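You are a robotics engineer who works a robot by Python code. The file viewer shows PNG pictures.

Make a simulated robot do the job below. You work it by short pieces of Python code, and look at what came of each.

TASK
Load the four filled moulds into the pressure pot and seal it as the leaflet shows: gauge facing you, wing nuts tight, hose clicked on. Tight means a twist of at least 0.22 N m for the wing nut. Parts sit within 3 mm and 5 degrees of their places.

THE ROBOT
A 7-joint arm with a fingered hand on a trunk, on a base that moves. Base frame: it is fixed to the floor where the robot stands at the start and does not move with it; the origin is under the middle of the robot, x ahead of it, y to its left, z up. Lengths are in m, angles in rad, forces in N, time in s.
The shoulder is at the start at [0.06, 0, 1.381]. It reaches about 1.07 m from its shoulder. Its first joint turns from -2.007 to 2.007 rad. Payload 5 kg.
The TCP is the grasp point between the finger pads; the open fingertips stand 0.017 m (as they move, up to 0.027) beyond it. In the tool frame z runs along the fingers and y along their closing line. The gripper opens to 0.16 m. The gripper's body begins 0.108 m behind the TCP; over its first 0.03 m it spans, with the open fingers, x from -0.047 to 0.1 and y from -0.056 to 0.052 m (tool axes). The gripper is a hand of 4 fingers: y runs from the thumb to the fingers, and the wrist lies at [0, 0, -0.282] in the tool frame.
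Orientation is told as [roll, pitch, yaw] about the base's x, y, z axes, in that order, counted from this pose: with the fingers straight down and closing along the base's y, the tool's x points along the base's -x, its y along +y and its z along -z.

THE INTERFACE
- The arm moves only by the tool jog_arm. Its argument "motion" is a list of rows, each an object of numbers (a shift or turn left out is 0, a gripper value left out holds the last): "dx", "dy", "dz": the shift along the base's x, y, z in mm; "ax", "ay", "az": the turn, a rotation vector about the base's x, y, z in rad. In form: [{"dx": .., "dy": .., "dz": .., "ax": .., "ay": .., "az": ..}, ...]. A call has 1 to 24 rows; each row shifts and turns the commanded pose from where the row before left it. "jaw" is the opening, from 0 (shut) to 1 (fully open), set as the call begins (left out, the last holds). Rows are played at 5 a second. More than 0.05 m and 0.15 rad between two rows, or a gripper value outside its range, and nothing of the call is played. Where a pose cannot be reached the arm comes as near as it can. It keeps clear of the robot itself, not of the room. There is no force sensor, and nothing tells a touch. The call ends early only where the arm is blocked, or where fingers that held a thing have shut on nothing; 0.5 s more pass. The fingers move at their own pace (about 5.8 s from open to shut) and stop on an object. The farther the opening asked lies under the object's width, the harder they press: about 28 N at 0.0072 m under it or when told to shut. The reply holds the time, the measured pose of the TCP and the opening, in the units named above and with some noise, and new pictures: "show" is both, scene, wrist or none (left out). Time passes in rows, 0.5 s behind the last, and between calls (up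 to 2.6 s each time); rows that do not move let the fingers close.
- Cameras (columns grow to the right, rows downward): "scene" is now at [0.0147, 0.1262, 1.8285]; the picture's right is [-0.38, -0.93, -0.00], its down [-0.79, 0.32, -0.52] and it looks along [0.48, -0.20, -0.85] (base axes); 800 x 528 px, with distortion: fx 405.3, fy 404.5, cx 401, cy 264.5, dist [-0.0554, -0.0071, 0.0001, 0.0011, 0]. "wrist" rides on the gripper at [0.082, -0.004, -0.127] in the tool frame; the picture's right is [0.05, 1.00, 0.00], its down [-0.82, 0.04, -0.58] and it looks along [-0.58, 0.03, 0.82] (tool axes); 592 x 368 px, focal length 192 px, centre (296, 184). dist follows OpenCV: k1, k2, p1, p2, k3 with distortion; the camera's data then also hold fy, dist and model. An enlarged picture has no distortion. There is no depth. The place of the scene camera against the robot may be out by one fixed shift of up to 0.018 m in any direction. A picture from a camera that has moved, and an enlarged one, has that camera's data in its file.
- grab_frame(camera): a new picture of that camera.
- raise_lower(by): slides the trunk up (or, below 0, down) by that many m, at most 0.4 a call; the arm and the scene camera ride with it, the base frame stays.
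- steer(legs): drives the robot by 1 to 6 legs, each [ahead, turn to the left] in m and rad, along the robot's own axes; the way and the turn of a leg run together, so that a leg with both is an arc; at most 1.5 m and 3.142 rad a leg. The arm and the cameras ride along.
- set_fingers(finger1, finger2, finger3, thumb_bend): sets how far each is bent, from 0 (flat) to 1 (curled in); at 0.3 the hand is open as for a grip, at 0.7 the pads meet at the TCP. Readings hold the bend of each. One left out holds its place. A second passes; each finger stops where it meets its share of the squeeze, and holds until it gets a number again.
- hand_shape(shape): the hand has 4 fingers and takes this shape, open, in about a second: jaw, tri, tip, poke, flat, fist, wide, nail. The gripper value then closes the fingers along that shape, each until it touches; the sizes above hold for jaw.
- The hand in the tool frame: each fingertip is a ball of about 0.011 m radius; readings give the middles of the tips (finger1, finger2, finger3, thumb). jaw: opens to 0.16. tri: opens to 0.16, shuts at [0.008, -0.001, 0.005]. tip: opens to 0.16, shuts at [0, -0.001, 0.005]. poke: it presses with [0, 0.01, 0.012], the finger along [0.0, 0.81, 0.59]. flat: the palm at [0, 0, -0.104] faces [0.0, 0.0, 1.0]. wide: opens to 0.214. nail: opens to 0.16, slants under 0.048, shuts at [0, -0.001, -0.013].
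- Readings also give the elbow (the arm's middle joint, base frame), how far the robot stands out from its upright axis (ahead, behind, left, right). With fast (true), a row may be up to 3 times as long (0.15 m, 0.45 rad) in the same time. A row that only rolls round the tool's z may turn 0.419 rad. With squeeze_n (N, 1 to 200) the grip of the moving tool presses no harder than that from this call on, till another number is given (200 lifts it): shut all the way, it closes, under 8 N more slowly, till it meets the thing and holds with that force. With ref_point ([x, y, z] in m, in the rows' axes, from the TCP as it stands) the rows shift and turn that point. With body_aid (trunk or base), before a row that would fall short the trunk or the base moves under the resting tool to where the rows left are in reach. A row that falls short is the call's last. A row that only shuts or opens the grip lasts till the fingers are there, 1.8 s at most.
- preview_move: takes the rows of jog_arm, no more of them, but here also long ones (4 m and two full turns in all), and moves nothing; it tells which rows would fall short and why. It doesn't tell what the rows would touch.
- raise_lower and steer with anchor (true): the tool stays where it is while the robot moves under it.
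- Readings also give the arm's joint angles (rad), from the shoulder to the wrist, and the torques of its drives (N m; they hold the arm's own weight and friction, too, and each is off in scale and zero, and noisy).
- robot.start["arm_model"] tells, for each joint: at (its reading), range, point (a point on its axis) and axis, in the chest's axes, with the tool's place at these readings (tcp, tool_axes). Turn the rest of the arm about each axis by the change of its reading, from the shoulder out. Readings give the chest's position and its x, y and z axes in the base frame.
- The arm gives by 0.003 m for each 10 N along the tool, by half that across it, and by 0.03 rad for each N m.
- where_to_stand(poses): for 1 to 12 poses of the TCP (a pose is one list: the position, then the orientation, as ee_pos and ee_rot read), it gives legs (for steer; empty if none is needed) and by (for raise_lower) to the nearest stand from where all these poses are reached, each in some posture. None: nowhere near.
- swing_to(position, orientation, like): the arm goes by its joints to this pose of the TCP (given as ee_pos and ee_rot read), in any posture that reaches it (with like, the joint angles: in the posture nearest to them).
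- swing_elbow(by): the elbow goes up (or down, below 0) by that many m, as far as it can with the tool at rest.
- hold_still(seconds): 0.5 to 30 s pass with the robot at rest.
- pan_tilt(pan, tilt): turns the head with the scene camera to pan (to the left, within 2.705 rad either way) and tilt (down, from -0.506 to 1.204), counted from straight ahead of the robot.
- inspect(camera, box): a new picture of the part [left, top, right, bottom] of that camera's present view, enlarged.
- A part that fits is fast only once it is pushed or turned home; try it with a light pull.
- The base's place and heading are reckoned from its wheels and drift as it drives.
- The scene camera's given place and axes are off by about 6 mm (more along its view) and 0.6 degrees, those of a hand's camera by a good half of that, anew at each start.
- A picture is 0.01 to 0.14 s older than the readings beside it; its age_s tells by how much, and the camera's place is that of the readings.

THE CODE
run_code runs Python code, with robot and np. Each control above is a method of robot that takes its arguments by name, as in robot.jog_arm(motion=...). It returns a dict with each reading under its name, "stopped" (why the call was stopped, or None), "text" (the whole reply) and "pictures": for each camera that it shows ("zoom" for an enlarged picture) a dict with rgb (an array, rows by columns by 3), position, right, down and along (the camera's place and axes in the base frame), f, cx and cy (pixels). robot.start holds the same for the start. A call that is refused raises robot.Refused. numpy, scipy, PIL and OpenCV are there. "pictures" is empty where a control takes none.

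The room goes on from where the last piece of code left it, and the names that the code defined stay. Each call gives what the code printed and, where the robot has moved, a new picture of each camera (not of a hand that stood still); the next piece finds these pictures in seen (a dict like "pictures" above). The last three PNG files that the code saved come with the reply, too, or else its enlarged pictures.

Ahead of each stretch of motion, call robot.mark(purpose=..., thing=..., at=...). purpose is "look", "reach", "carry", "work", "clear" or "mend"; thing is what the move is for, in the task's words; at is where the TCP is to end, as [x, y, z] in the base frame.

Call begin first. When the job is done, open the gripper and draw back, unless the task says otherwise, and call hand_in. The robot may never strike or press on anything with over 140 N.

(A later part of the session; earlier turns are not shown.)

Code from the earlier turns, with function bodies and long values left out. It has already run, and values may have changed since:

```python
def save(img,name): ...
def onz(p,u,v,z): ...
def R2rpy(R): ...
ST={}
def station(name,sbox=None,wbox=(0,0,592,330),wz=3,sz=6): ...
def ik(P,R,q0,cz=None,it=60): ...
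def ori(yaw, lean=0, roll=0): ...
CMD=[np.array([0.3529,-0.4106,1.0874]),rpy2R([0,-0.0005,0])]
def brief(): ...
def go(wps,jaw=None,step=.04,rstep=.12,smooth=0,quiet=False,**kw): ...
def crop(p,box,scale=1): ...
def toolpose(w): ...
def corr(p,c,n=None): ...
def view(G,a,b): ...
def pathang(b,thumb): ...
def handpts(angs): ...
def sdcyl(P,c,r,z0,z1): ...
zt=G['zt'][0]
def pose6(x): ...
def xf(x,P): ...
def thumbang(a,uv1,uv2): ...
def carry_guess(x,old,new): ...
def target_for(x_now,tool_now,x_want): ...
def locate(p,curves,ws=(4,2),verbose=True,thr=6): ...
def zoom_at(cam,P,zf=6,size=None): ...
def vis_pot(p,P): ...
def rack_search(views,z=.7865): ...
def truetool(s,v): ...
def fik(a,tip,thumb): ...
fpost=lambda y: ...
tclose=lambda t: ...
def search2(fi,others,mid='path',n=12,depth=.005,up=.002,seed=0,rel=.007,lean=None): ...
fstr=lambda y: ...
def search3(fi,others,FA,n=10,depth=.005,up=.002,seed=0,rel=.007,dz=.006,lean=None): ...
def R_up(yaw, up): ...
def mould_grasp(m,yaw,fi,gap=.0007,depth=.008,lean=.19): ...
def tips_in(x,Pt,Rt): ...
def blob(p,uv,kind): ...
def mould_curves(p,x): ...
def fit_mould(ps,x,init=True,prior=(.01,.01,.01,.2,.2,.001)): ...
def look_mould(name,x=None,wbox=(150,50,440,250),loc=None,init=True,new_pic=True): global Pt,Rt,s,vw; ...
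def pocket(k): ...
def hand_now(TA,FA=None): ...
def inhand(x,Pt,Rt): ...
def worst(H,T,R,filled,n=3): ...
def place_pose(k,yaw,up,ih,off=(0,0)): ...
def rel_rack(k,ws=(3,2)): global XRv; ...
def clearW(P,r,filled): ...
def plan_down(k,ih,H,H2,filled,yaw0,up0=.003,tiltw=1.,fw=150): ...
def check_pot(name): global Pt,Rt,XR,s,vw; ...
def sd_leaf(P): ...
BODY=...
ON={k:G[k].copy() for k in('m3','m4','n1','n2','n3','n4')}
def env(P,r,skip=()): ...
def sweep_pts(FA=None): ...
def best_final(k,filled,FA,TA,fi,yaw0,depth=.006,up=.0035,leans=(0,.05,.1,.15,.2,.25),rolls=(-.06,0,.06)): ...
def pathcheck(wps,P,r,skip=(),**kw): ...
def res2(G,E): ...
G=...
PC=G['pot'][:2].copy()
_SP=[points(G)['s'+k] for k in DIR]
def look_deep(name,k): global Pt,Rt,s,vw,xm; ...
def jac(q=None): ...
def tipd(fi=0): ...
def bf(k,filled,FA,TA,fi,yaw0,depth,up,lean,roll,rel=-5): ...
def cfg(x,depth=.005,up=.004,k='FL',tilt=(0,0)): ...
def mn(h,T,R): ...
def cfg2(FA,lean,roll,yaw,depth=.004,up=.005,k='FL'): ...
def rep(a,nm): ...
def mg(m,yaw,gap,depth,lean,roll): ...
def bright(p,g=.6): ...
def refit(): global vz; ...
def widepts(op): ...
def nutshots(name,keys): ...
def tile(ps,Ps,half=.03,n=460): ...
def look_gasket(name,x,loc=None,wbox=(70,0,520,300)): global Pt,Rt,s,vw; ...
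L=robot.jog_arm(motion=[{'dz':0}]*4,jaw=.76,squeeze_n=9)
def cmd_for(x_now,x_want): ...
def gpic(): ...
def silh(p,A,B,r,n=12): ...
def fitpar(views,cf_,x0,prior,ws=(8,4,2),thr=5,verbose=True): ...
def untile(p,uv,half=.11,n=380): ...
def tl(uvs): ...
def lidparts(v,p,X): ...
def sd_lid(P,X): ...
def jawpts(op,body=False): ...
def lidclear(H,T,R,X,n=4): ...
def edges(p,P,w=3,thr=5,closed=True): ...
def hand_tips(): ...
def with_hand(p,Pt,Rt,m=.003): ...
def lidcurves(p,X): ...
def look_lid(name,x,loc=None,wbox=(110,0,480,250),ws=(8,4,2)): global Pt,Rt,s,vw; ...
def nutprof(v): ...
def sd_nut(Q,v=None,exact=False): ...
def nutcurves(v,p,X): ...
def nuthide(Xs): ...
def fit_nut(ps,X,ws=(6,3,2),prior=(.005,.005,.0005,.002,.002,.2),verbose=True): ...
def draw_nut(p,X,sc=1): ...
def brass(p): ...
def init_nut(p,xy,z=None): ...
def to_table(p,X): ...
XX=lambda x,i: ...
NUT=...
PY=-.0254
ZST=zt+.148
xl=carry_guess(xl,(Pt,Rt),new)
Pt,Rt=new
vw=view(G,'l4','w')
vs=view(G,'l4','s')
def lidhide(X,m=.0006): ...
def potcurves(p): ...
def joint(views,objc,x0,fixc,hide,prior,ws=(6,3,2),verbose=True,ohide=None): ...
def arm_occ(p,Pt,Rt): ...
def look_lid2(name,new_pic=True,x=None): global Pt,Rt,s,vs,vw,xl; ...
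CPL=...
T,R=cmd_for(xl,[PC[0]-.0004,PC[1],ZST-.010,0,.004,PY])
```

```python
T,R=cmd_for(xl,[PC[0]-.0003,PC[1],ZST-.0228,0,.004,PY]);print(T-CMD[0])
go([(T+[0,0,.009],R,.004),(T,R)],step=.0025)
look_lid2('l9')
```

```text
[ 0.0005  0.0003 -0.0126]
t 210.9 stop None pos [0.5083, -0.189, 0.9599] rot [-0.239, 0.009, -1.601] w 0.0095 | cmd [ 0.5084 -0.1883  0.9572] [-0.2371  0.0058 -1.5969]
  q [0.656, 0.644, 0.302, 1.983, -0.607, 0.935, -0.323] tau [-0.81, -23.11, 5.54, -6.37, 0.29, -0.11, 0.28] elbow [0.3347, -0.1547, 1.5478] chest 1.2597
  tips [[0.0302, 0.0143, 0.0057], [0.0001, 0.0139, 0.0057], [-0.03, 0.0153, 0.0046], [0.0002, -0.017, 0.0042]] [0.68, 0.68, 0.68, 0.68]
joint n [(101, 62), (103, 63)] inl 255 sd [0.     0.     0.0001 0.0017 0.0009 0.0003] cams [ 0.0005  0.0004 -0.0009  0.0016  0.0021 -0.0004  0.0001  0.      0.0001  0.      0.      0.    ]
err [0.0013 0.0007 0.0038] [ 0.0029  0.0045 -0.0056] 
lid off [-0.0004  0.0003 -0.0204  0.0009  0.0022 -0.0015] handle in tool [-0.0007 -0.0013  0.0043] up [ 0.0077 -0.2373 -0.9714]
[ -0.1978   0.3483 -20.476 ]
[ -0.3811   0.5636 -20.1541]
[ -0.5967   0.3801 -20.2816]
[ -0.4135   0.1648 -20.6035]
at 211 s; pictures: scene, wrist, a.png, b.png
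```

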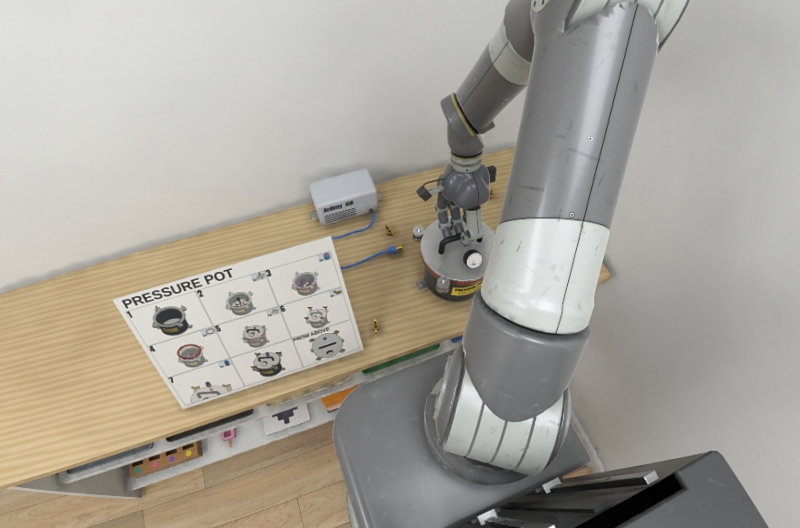

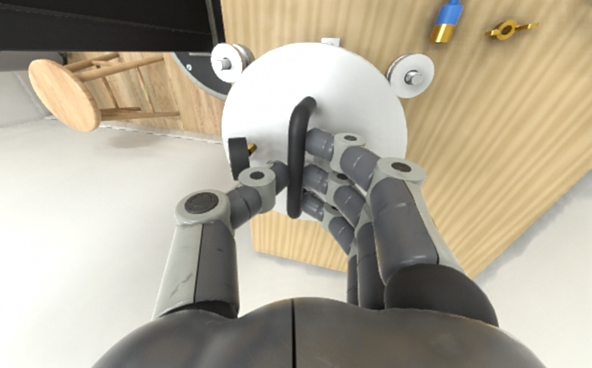

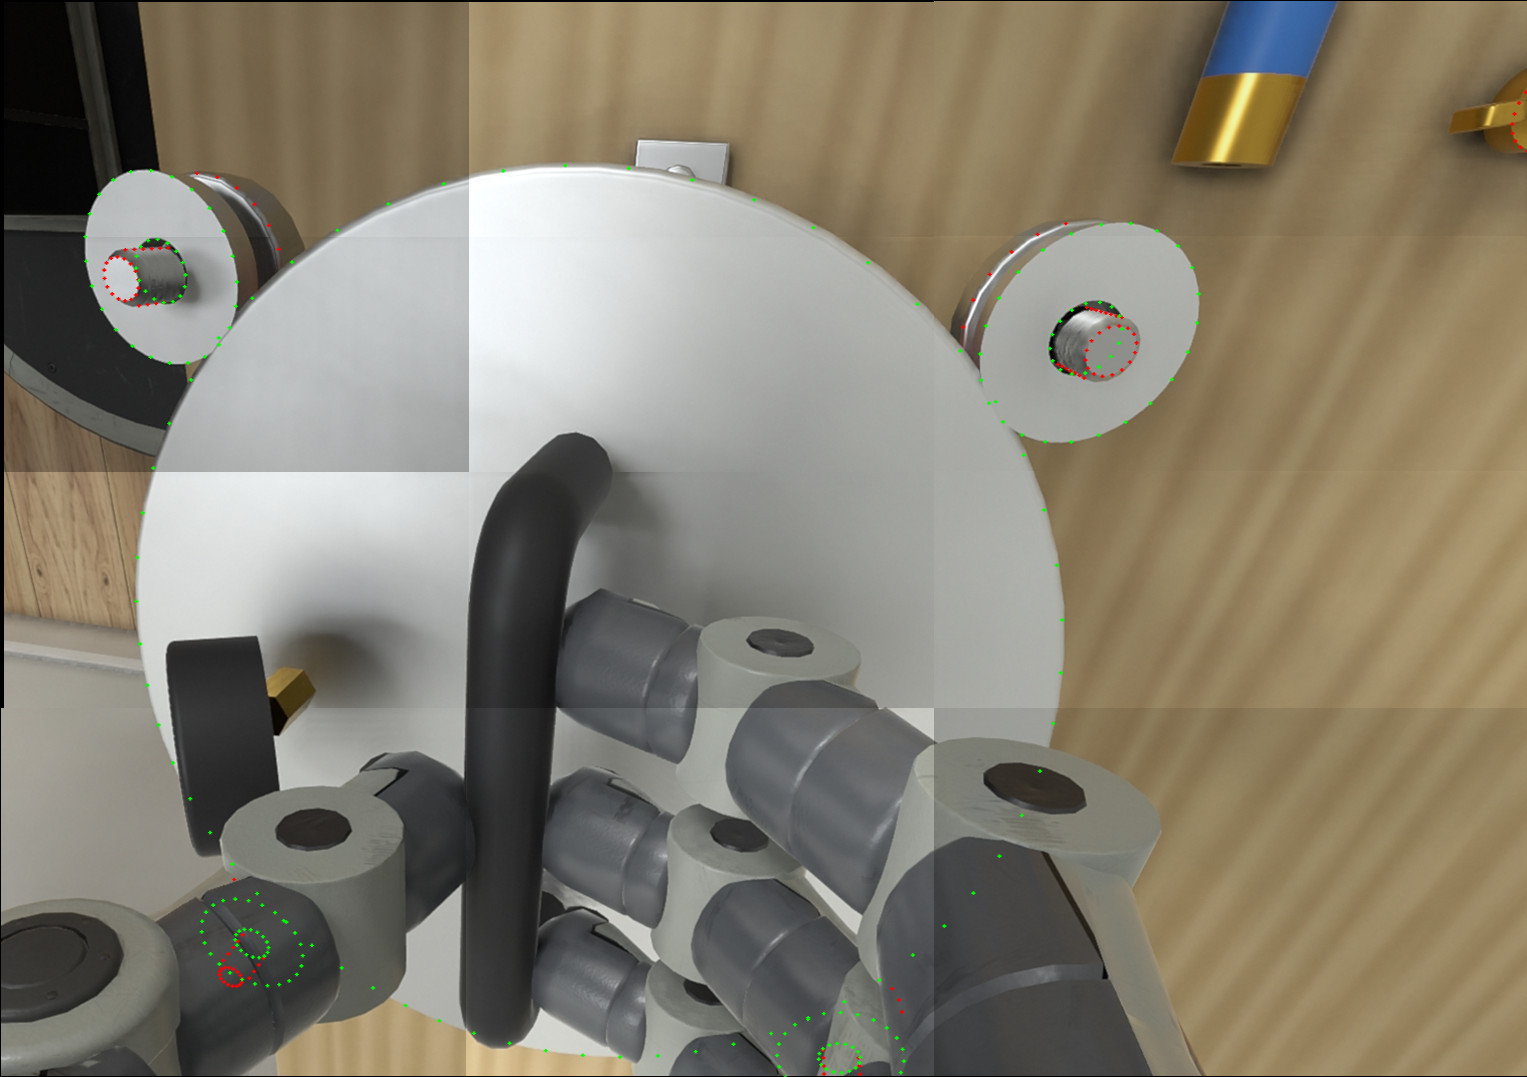

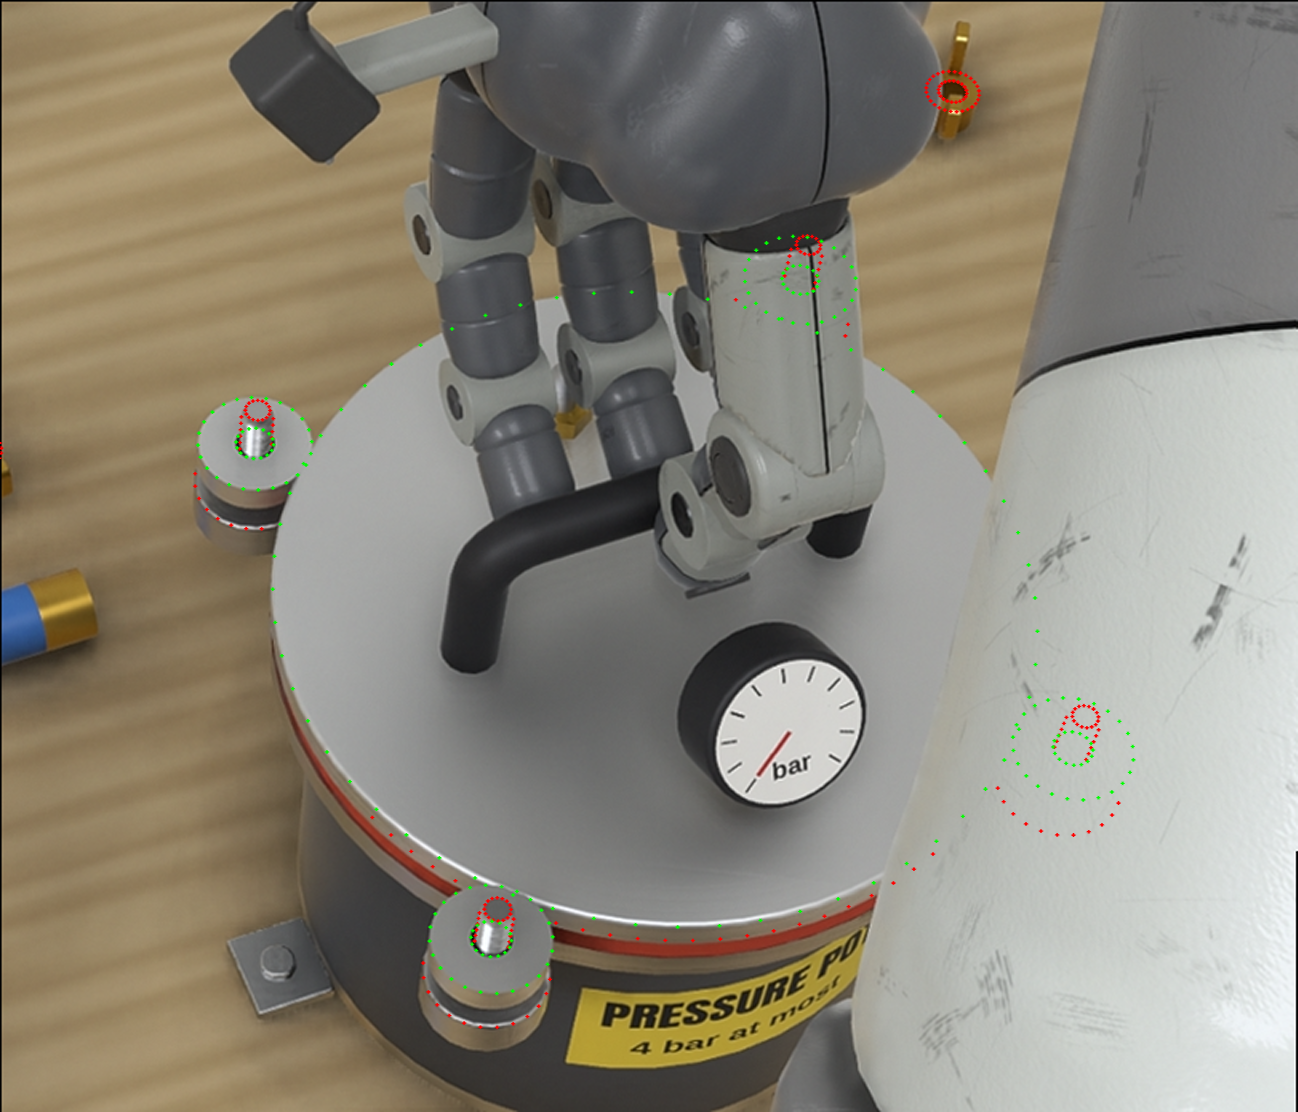

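```python
XLS=np.array([PC[0]-.0003,PC[1]+.0002,.9077,0,0,PY]);ZE=XLS[2]+.0072
SP=dict(zip(('BL','FL','FR','BR'),[np.array(c[:2]) for c in _SP]));print(SP)
def pinchpts(op,opo):
    b=.7-op/.4;bo=.7-opo/.4 if opo<.2 else opo;return handpts([pathang(bo,False),pathang(b,False),pathang(bo,False),pathang(b,True)])
for k in('BL','FL'):
  for op,opo,h in((.014,0,.018),(.014,.008,.018),(.014,0,.022),(.014,0,.031),(.026,.026,.018),(.014,.85,.018),(.026,.85,.018)):
    Hh=pinchpts(op,opo);r=[lidclear(Hh,np.r_[SP[k],ZE+h],ori(y),XLS,12) for y in np.arange(-3,3.2,.26)]
    r=[[a for a in x if 'plate' not in a[1]][0] for x in r];print(k,op,opo,h,min(r),[int(round(a[0])) for a in r])
print(np.arange(-3,3.2,.26).round(2));print([j['range'] for j in robot.start['arm_model']['joints']] if 'joints' in robot.start['arm_model'] else robot.start['arm_model']);print(L["joints allow a turn about the tool's z of"])
```

```text
{'BL': array([ 0.5835, -0.1164]), 'FL': array([ 0.4356, -0.1126]), 'FR': array([ 0.4319, -0.2605]), 'BR': array([ 0.5797, -0.2642])}
BL 0.014 0 0.018 (11.8, 'handle:d4') [26, 21, 22, 25, 27, 23, 14, 12, 17, 26, 28, 28, 33, 31, 26, 18, 13, 13, 19, 16, 18, 12, 14, 21]
BL 0.014 0.008 0.018 (9.4, 'handle:d3') [23, 18, 21, 24, 27, 23, 14, 12, 17, 26, 28, 28, 33, 32, 26, 18, 11, 10, 17, 16, 16, 9, 12, 21]
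BL 0.014 0 0.022 (13.5, 'handle:d3') [28, 23, 24, 26, 28, 25, 17, 14, 19, 28, 30, 31, 35, 31, 26, 19, 14, 14, 20, 17, 20, 14, 15, 22]
BL 0.014 0 0.031 (16.8, 'handle:d1') [30, 28, 28, 30, 32, 29, 21, 20, 24, 31, 36, 36, 36, 31, 26, 20, 17, 18, 23, 21, 24, 17, 17, 22]
BL 0.026 0.026 0.018 (4.5, 'handle:d3') [15, 13, 18, 22, 30, 22, 12, 9, 15, 24, 25, 25, 30, 34, 26, 17, 7, 5, 11, 12, 10, 4, 10, 20]
BL 0.014 0.85 0.018 (11.8, 'handle:d4') [30, 31, 27, 25, 27, 23, 14, 12, 17, 26, 25, 26, 30, 31, 29, 24, 20, 21, 19, 16, 20, 20, 21, 26]
BL 0.026 0.85 0.018 (9.2, 'handle:d4') [29, 31, 27, 25, 27, 22, 12, 9, 15, 24, 25, 25, 30, 31, 29, 24, 20, 21, 15, 12, 17, 20, 21, 22]
FL 0.014 0 0.018 (-1.3, 'gauge:d1') [3, 6, 3, -1, 4, 11, 12, 13, 19, 26, 17, 9, 3, 4, 12, 16, 11, 15, 20, 14, 7, 0, -1, 5]
FL 0.014 0.008 0.018 (-3.9, 'gauge:d1') [3, 6, 0, -3, 3, 10, 9, 11, 18, 26, 17, 9, 3, 4, 12, 16, 11, 15, 21, 15, 7, -1, -4, 2]
FL 0.014 0 0.022 (-0.2, 'gauge:d3') [5, 7, 4, 0, 5, 11, 13, 14, 19, 27, 18, 11, 5, 6, 13, 18, 14, 17, 19, 14, 7, 2, 0, 7]
FL 0.014 0 0.031 (3.0, 'gauge:d3') [8, 10, 8, 3, 6, 12, 16, 17, 20, 27, 21, 14, 10, 11, 17, 22, 19, 22, 17, 13, 8, 4, 4, 11]
FL 0.026 0.026 0.018 (-9.4, 'gauge:d1') [-1, 2, -7, -6, 1, 10, 4, 8, 18, 25, 16, 6, -1, 1, 9, 13, 9, 13, 22, 17, 8, -2, -9, -4]
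FL 0.014 0.85 0.018 (2.6, 'gauge:d4') [3, 6, 13, 12, 12, 14, 15, 14, 10, 10, 15, 9, 3, 4, 12, 12, 9, 12, 15, 15, 14, 12, 12, 10]
FL 0.026 0.85 0.018 (-1.1, 'gauge:d2') [-1, 2, 10, 12, 11, 14, 15, 14, 10, 10, 15, 6, -1, 1, 9, 12, 9, 12, 15, 15, 14, 12, 12, 7]
[-3.   -2.74 -2.48 -2.22 -1.96 -1.7  -1.44 -1.18 -0.92 -0.66 -0.4  -0.14  0.12  0.38  0.64  0.9   1.16  1.42  1.68  1.94  2.2   2.46  2.72  2.98]
{'at': [1.54933, 0.64368, 0.58399, 2.05251, -0.79255, 0.71925, -2.30541], 'range': [[-1.95477, 1.95477], [-0.31416, 2.70526], [-2.56563, 2.56563], [0.03491, 2.56563], [-2.86234, 2.86234], [-2.86234, 2.86234], [-3.00197, 3.00197]], 'point': [[0.06, 0.0001, -0.0999], [0.06, 0.0001, 0.0001], [0.0615, -0.0695, 0.0929], [0.0873, -0.2579, 0.2898], [0.1604, -0.329, 0.2062], [0.2928, -0.41, -0.0115], [0.2928, -0.41, -0.0815]], 'axis': [[0.0, -0.0001, -1.0], [0.9998, 0.0214, 0.0], [0.0129, -0.5999, 0.8], [0.8246, 0.4589, 0.3309], [0.4953, -0.3029, -0.8142], [0.5804, 0.6425, -0.5002], [0.0001, -0.0002, -1.0]], 'slides': [False, False, False, False, False, False, False], 'tcp': [0.2929, -0.41, -0.2932], 'tool_axes': [[-1.0, -0.0001, -0.0001], [-0.0001, 1.0, -0.0002], [0.0001, -0.0002, -1.0]]}
[5.236, -2.967]
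at 211 s; pictures: none, as the robot has not moved
```

```python
T=CMD[0]-CMD[1][:,2]*.05+[.003,0,0]
robot.mark(purpose='clear',thing='lid',at=T.tolist())
go([(CMD[0]+[0,0,.001],None)]*5+[(CMD[0]-CMD[1][:,2]*.012+[.001,0,0],None,.006),(T,None)],jaw=.024/.214,step=.016)
robot.mark(purpose='reach',thing='wing nut',at=[*NUT['n2'][:2],zt+.018])
L=robot.hand_shape(shape='tip');brief()
s=station('t0',sbox=(300,165,515,300),wbox=(0,0,592,330),wz=3);save(s['s']['rgb'],'a.png')
```

```text
t 213.6 stop None pos [0.5225, -0.189, 1.0084] rot [-0.241, 0.008, -1.602] w 0.0239 | cmd [ 0.5231 -0.1889  1.0058] [-0.2371  0.0058 -1.5969]
  q [0.677, 0.576, 0.346, 1.937, -0.613, 1.072, -0.391] tau [-0.82, -21.39, 6.01, -6.82, 0.29, 0.18, 0.19] elbow [0.3192, -0.1426, 1.5647] chest 1.2599
  tips [[0.0302, 0.0224, 0.0058], [-0.0001, 0.0217, 0.0057], [-0.0299, 0.0233, 0.0063], [-0.0007, -0.0235, 0.0046]] [0.64, 0.64, 0.64, 0.64]
t 214.5 stop None pos [0.5226, -0.1892, 1.0082] rot [-0.241, 0.008, -1.602] w 0.1596 | cmd [ 0.5231 -0.1889  1.0058] [-0.2371  0.0058 -1.5969]
  q [0.677, 0.578, 0.346, 1.937, -0.613, 1.072, -0.391] tau [-0.35, -22.85, 6.52, -6.18, 0.36, 0.03, 0.19] elbow [0.3192, -0.1426, 1.5647] chest 1.2599
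  tips [[0.0296, 0.1155, -0.0076], [-0.0002, 0.0886, 0.0069], [-0.0297, 0.1155, -0.0058], [0.0001, -0.0885, 0.0051]] [0.1, 0.31, 0.1, 0.31]
at 215 s; pictures: scene, wrist, a.png
```

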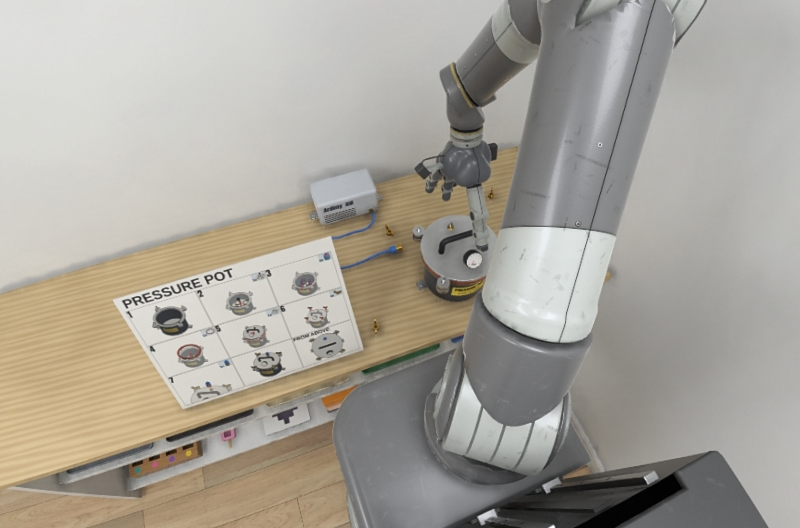

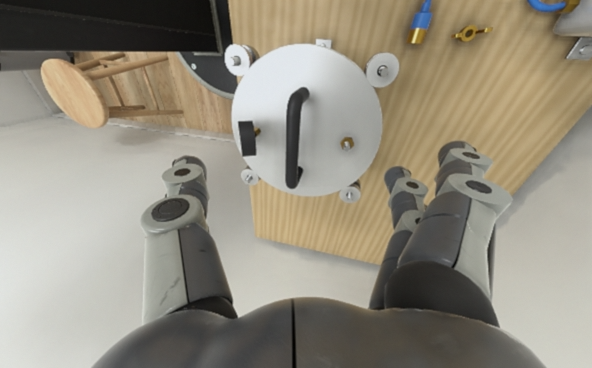

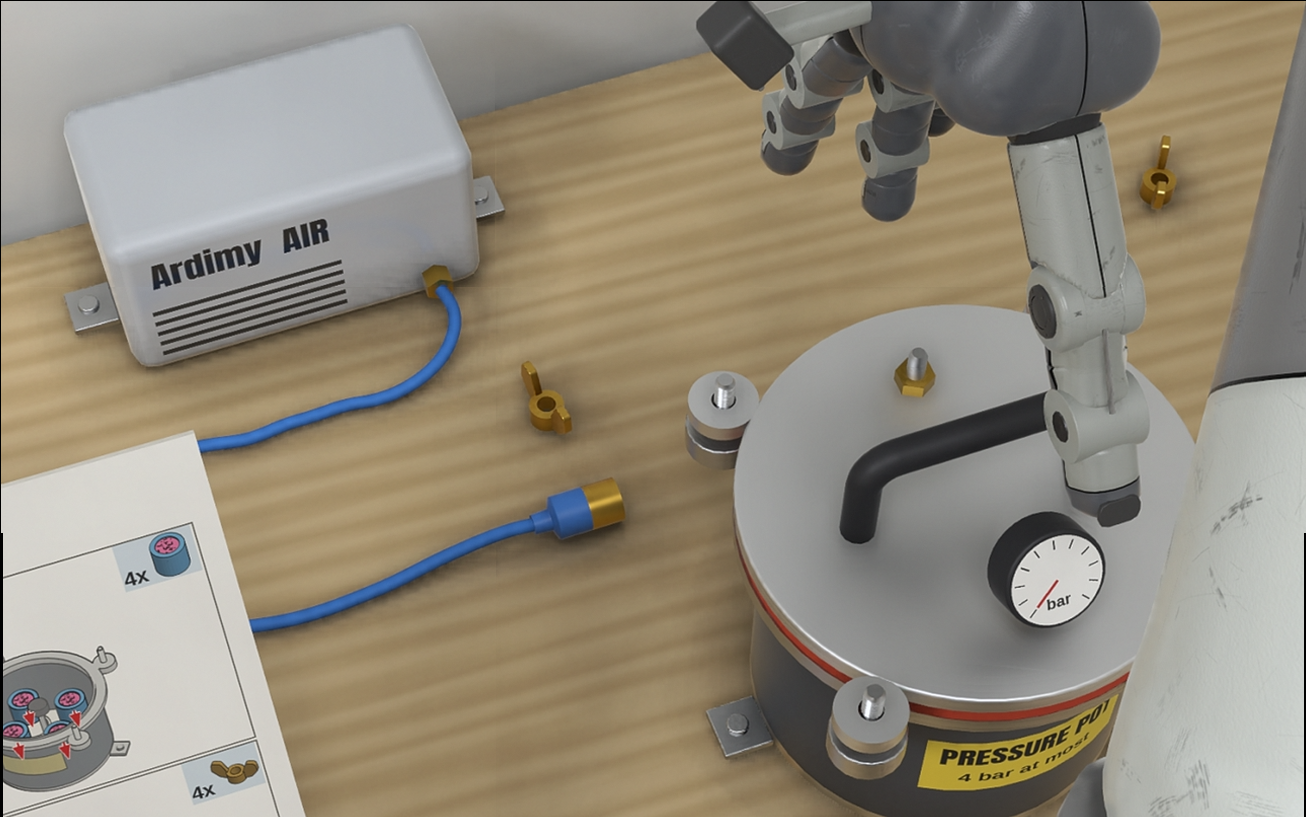

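```python
look_lid2('l10',x=XLS);XLS=xl.copy();XLS[3:5]=0;ZE=XLS[2]+.0072;print(XLS,ZE)
NIP={'w':corr(zoom_at('wrist',xf(XLS,[.055,0,.018])),np.zeros(7),vw['n']),'s':corr(zoom_at('scene',xf(XLS,[.055,0,.018])),np.zeros(7),vs['n'])}
CPL['t0w']=corr(zoom_at('wrist',[.627,-.07,zt+.01]),np.zeros(7),vw['n'])
save(tile(list(NIP.values()),[xf(XLS,[.055,0,.018])]*2,.02,600),'a.png')
v=view(G,'m4full','w');save(v['rgb'],'b.png')
v0=view(G,'t0','s')
for uv in[(440,288),(456,325),(440,365),(390,395),(320,415),(200,447),(255,627),(340,603),(440,562),(530,525)]: print(onz(v0,*uv,zt+.003))
```

```text
joint n [(238, 153), (147, 70)] inl 456 sd [0.     0.     0.0001 0.0007 0.0006 0.0003] cams [ 0.0012  0.0007  0.001  -0.0025  0.0033 -0.0001 -0.      0.      0.     -0.     -0.0001 -0.0002]
err [0.0011 0.0008 0.0023] [ 0.0012  0.0037 -0.0052] 
lid off [-0.0004  0.0003 -0.0203 -0.0001  0.0013 -0.0015] handle in tool [-0.001  -0.0042  0.0535] up [ 0.007  -0.2373 -0.9714]
[ -0.2258   0.3093 -20.4333]
[ -0.4094   0.519  -20.243 ]
[ -0.6192   0.3353 -20.2166]
[ -0.4356   0.1255 -20.4069]
[ 0.5072 -0.1881  0.908   0.      0.     -0.0269] 0.9151522460657662
[ 0.7789 -0.0575  0.7833]
[ 0.7553 -0.0572  0.7833]
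[ 0.7361 -0.0425  0.7833]
[ 0.7284 -0.0153  0.7833]
[0.7295 0.0182 0.7833]
[0.7327 0.0746 0.7833]
[0.6323 0.0794 0.7833]
[0.6302 0.0412 0.7833]
[ 0.6341 -0.0065  0.7833]
[ 0.6376 -0.0504  0.7833]
at 215 s; pictures: a.png, b.png
```

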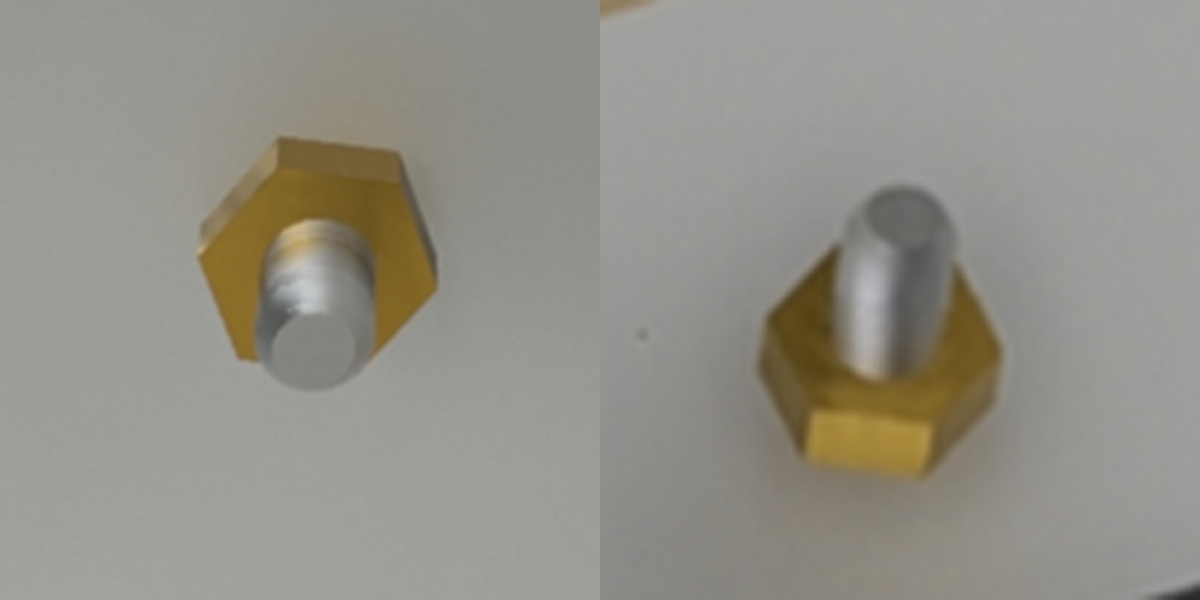

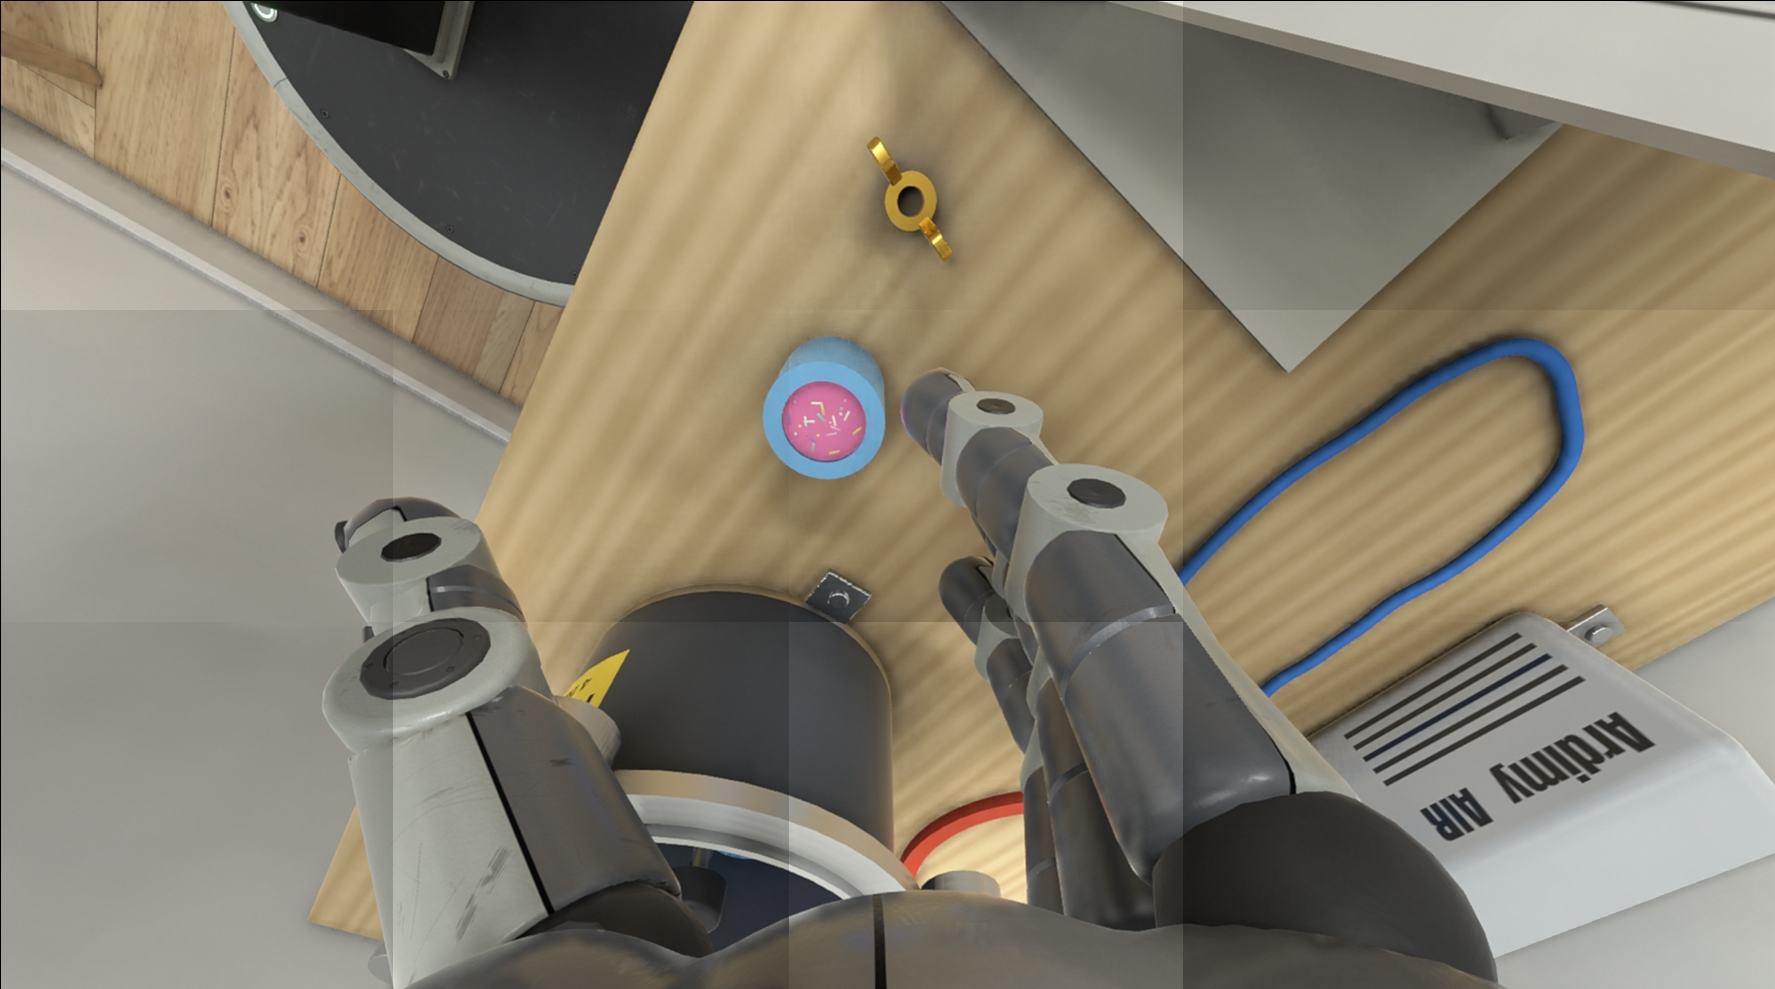

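```python
HOSE=np.array([[.775,-.055,.80],[.752,-.056,.787],[.736,-.0425,.7833],[.7284,-.015,.7833],[.7327,.0746,.7833]]+[onz(v,*uv,zt+.003) for uv in[(1560,475),(1570,400),(1520,347),(1420,390)]]+[[.6302,.0412,.7833],[.633,-.05,.79]]);print(HOSE[5:9])
HP=np.vstack([np.linspace(a,b,10) for a,b in zip(HOSE,HOSE[1:])])
def env(P,r,skip=()):
    D={'leaf':sd_leaf(P),'pot':np.minimum(sdcyl(P,PC,.08,0,zt+.123),sdcyl(P,PC,.092,zt+.108,ZE))}
    for k,c in SP.items(): D['ear'+k]=sdcyl(P,c,.015,zt+.1,ZE);D['stud'+k]=sdcyl(P,c,.02,ZE,ZE+.022) if k in DONE else sdcyl(P,c,.004,zt+.1,ZST)
    D.update({'table':P[:,2]-zt,'wallR':P[:,1]+.585,'wallB':.865+.03*(P[:,1]+.586)-P[:,0]});D.update({k:v for k,v in sd_lid(P,XLS).items() if k!='plate'})
    D['comp']=np.linalg.norm(np.maximum(np.maximum([.775,-.083,0]-P,P-[.88,.095,.875]),0),axis=1)
    for k,c in ON.items(): D[k]=sdcyl(P,c,.02,0,zt+.022)
    D['cpl']=sdcyl(P,(.629,-.075),.02,0,zt+.02);D['hose']=np.linalg.norm(P[:,None]-HP,axis=2).min(1)-.003
    return sorted((round(float((v-r).min())*1000),k) for k,v in D.items() if k not in skip)
DONE=[]
def tippts(op):
    b=.7-op/.4;a=fik([-45,5,3],[.124,-.015],False);P,r,lab=handpts([a,pathang(b,False),a,pathang(b,True)]);return np.vstack([P,BODY[:,:3]]),np.r_[r,BODY[:,3]]
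P_,r_=tippts(.03)
for k,X in NUT.items():
    for y in(X[5],X[5]-.3,X[5]-.6,X[5]+.4,X[5]-np.pi,X[5]-np.pi+.5,X[5]-np.pi-.5): print(k,round(y,2),env(P_@ori(y).T+[X[0],X[1],zt+.018],r_,('table',k))[:3])
ys=np.arange(-4.6,1.7,.3);print('  ',ys.round(1).tolist());P_,r_=tippts(.02)
for k,c in SP.items(): print(k,[env(P_@ori(y).T+[*c,ZE+.018],r_,('pot','ear'+k,'stud'+k))[0][0] for y in ys])
for k,c in SP.items(): print(k,ik(np.r_[c,ZE+.018],ori(-1.5),L['joint angles'])[0])
```

```text
[[0.7192 0.1274 0.7833]
 [0.6882 0.144  0.7833]
 [0.6515 0.1422 0.7833]
 [0.6367 0.1124 0.7833]]
n1 -0.57 [(63, 'wallB'), (75, 'earBR'), (84, 'studBR')]
n1 -0.87 [(40, 'wallB'), (68, 'earBR'), (77, 'studBR')]
n1 -1.17 [(27, 'wallB'), (74, 'earBR'), (84, 'studBR')]
n1 -0.17 [(83, 'wallB'), (98, 'earBR'), (102, 'wallR')]
n1 -3.71 [(51, 'wallR'), (65, 'wallB'), (114, 'earBR')]
n1 -3.21 [(46, 'wallR'), (55, 'wallB'), (101, 'earBR')]
n1 -4.21 [(83, 'wallB'), (85, 'wallR'), (114, 'earBR')]
n2 0.18 [(-1, 'earBL'), (7, 'studBL'), (18, 'hose')]
n2 -0.12 [(15, 'earBL'), (17, 'hose'), (26, 'studBL')]
n2 -0.42 [(-6, 'comp'), (20, 'hose'), (27, 'cpl')]
n2 0.58 [(5, 'earBL'), (16, 'studBL'), (20, 'cpl')]
n2 -2.96 [(30, 'comp'), (30, 'cpl'), (35, 'hose')]
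n2 -2.46 [(15, 'cpl'), (22, 'comp'), (24, 'hose')]
n2 -3.46 [(22, 'hose'), (26, 'pot'), (31, 'cpl')]
n3 -0.29 [(-11, 'leaf'), (81, 'earFL'), (83, 'pot')]
n3 -0.59 [(-10, 'leaf'), (77, 'earFL'), (84, 'pot')]
n3 -0.89 [(-10, 'leaf'), (69, 'hose'), (76, 'earFL')]
n3 0.11 [(-12, 'leaf'), (79, 'earFL'), (88, 'pot')]
n3 -3.43 [(-16, 'leaf'), (41, 'pot'), (47, 'earFL')]
n3 -2.93 [(-14, 'leaf'), (33, 'pot'), (46, 'earFL')]
n3 -3.93 [(-1, 'leaf'), (64, 'earFL'), (67, 'pot')]
n4 -0.49 [(38, 'leaf'), (88, 'hose'), (128, 'wallB')]
n4 -0.79 [(34, 'leaf'), (97, 'hose'), (102, 'wallB')]
n4 -1.09 [(29, 'leaf'), (87, 'wallB'), (108, 'hose')]
n4 -0.09 [(38, 'leaf'), (82, 'hose'), (140, 'wallB')]
n4 -3.63 [(17, 'leaf'), (22, 'hose'), (120, 'wallB')]
n4 -3.13 [(20, 'hose'), (37, 'leaf'), (85, 'comp')]
n4 -4.13 [(17, 'leaf'), (73, 'hose'), (116, 'comp')]
   [-4.6, -4.3, -4.0, -3.7, -3.4, -3.1, -2.8, -2.5, -2.2, -1.9, -1.6, -1.3, -1.0, -0.7, -0.4, -0.1, 0.2, 0.5, 0.8, 1.1, 1.4]
BL [-2, -2, -11, -8, 0, 22, 19, 46, 44, 31, 19, 11, 14, 24, 26, 27, 33, 41, 48, 26, 17]
FL [23, 36, 34, 23, 12, 2, -14, 3, -13, 5, 15, 16, 37, 27, 16, 6, 0, 6, 16, 10, 13]
FR [14, 10, 17, 7, 1, 6, 16, 27, 37, 16, 15, 6, -12, 3, -15, 3, 12, 23, 34, 37, 24]
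BR [18, 25, 48, 41, 34, 28, 27, 24, 14, 11, 19, 31, 44, 46, 20, 22, 1, -8, -10, -3, -2]
BL [ 0.5436  0.6731  0.3487  2.026  -0.5996  0.5979 -0.0955]
FL [ 0.6076  0.4782  0.2775  2.4518 -0.5886  0.3003 -0.0075]
FR [ 0.9783  0.5678  0.3102  2.2465 -0.5655  0.4454 -0.4743]
BR [ 0.7967  0.7528  0.3429  1.8516 -0.5964  0.706  -0.4485]
at 215 s; pictures: none, as the robot has not moved
```

```python
k='n2';Rn=ori(-.12);Tn=np.r_[NUT[k][:2],zt+.0178]-Rn@[0,-.001,0]
wps=[([.56,-.16,1.012],ori(-1.25,0,-.17)),([.68,-.085,.985],ori(-.25)),(Tn+[.003,0,.13],Rn),(Tn+[0,0,.035],Rn,.02)]
pathcheck(wps,*tippts(.03),step=.025,rstep=.125,smooth=2);pathcheck(wps,*tippts(.1),step=.025,rstep=.125,smooth=2)
robot.mark(purpose='reach',thing='wing nut',at=Tn.tolist())
go(wps,jaw=.03/.16,step=.025,rstep=.125,smooth=2,squeeze_n=200)
def look_nut(name,x,table=True,zf=6,size=None):
    global vw,Pt,Rt,wraw
    ref=robot.grab_frame(camera='wrist')['pictures']['wrist'];new=toolpose(ref)
    if x is None: x=carry_guess(xn,(Pt,Rt),new)
    Pt,Rt=new;vw=with_hand(zoom_at('wrist',xf(x,[0,0,.01]),zf,size or (98,70)),Pt,Rt,.001);ST[name]={'wz':vw,'L':{k:v for k,v in L.items() if k!='pictures'},'T':new}
    x=fit_nut([vw],x,ws=(20,12,6,3,2),prior=(.005,.005,.002,.003,.003,.2) if table else (.005,.005,.003,.2,.2,.3));R_=Rt.T@pose6(x)[1]
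    print('err',Pt-CMD[0],'nut base in tool',Rt.T@(x[:3]-Pt),'up',R_[:,2],'delta',round((R2rpy(Rt)[2]-x[5]+np.pi/2)%np.pi-np.pi/2,3))
    save(draw_nut(crop(vw,(0,0,2000,2000),2),x)['rgb'],'a.png');return x
xn=look_nut('n2a',NUT[k])
```

```text
23 [(15, 'n2', 22), (26, 'comp', 19), (30, 'earBL', 22), (30, 'studBL', 22), (33, 'handle', 0), (36, 'table', 22)]
23 [(26, 'comp', 19), (30, 'earBL', 22), (30, 'studBL', 22), (36, 'table', 22), (37, 'n2', 22), (38, 'handle', 4)]
t 219.3 stop None pos [0.6915, -0.0798, 0.8346] rot [-0.002, 0.003, -0.119] w 0.0292 | cmd [ 0.6923 -0.0785  0.8331] [ 0.    0.   -0.12]
  q [0.503, 1.08, 0.496, 1.62, -0.965, 0.756, -1.243] tau [-0.08, -29.27, 11.84, -4.58, 0.4, -0.28, 0.29] elbow [0.4406, -0.157, 1.4119] chest 1.2599
  tips [[0.0298, 0.1253, -0.015], [-0.0002, 0.025, 0.0066], [-0.0303, 0.1222, -0.012], [0.0001, -0.0271, 0.004]] [0.01, 0.63, 0.03, 0.63]
nut [ 0.6923 -0.0794  0.7799  0.0015  0.001   0.1853] 118 90 sd [0.0002 0.     0.0004 0.0025 0.0028 0.0019]
err [ 0.0001 -0.0005  0.0001] nut base in tool [-0.     -0.0002  0.0533] up [ 0.0009 -0.0039 -1.    ] delta -0.302
at 219 s; pictures: scene, wrist, a.png
```

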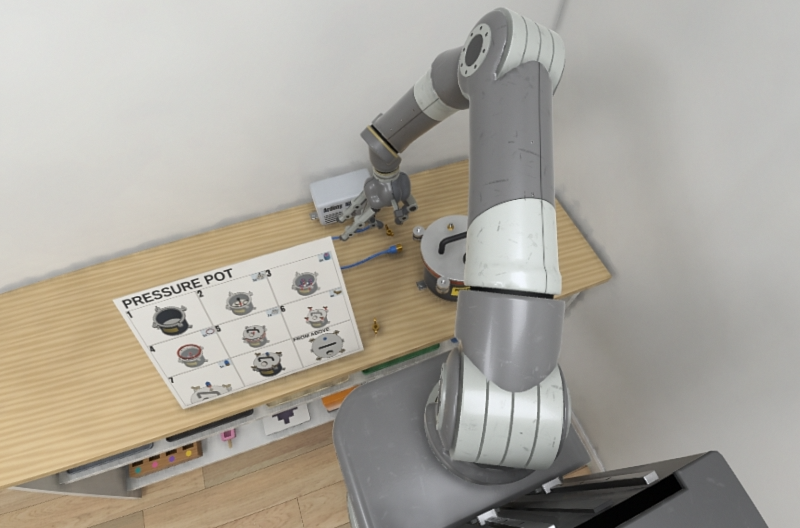

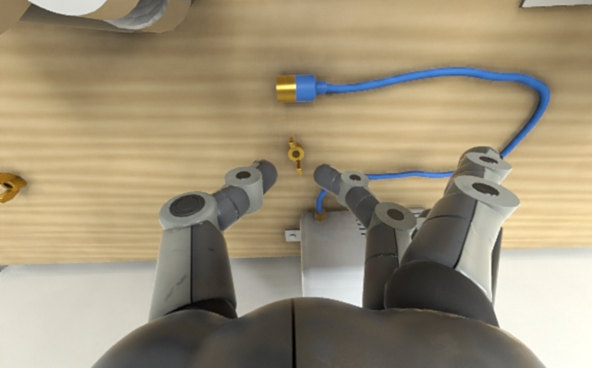

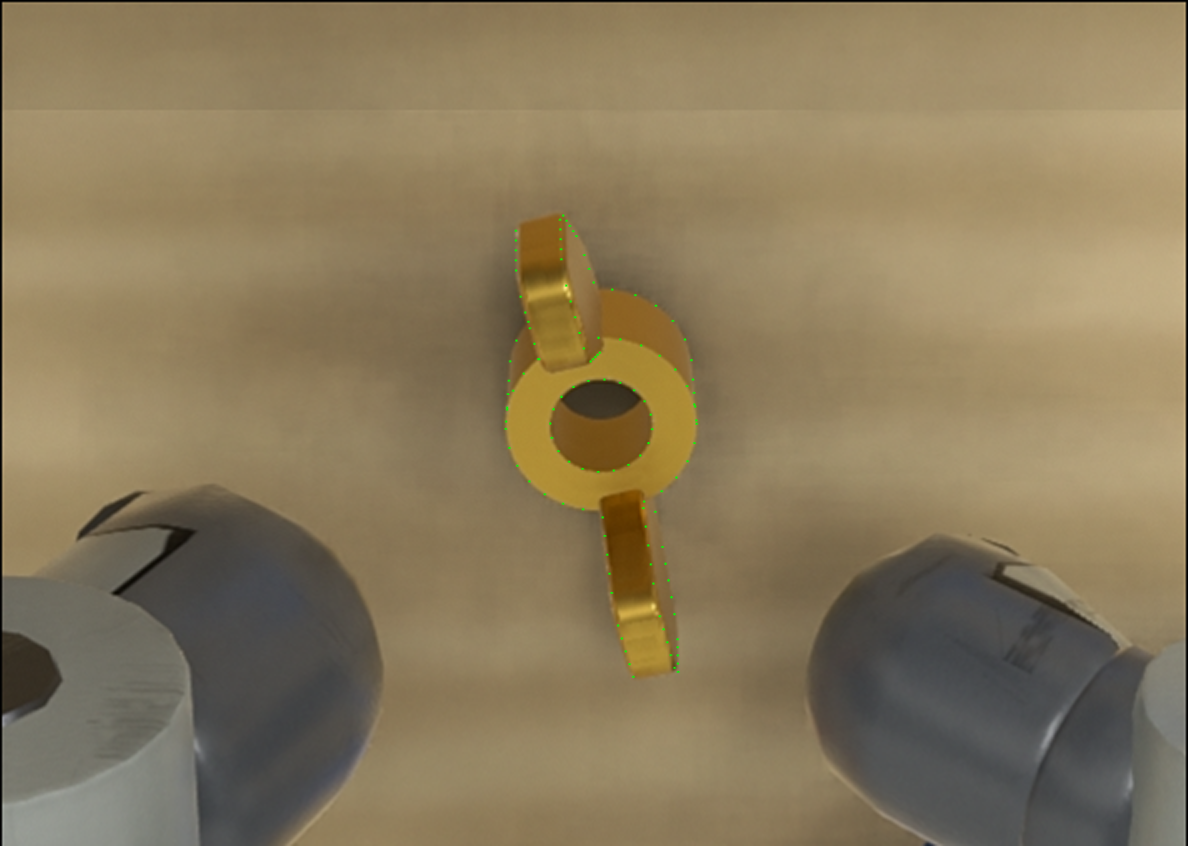

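```python
CPL['n2w']=zoom_at('wrist',[.629,-.07,zt+.01])
def to_nut(want=(-.001,-.001,.017)): return CMD[0]+xn[:3]-Pt-Rt@np.array(want)
T=to_nut();go([(T+[0,0,.005],None,.008),(T,None)],step=.0025)
xn=look_nut('n2b',xn);CPL['n2w2']=zoom_at('wrist',[.629,-.07,zt+.01])
```

```text
t 221.0 stop None pos [0.6906, -0.0781, 0.7979] rot [-0.002, 0.003, -0.119] w 0.0292 | cmd [ 0.6913 -0.0777  0.7967] [ 0.    0.   -0.12]
  q [0.478, 1.147, 0.463, 1.587, -0.979, 0.707, -1.211] tau [-0.26, -28.63, 11.37, -3.46, 0.37, -0.37, 0.23] elbow [0.4576, -0.1536, 1.3887] chest 1.2599
  tips [[0.0298, 0.1253, -0.015], [-0.0002, 0.025, 0.0066], [-0.0303, 0.1222, -0.012], [0.0001, -0.0271, 0.004]] [0.01, 0.63, 0.03, 0.63]
nut [ 0.6927 -0.0785  0.7806  0.0017  0.0008  0.1776] 115 89 sd [0.0002 0.     0.0003 0.0019 0.0025 0.0014]
err [0.0004 0.0004 0.0019] nut base in tool [-0.0011 -0.0011  0.018 ] up [ 0.0015 -0.0034 -1.    ] delta -0.296
at 221 s; pictures: scene, wrist, a.png
```

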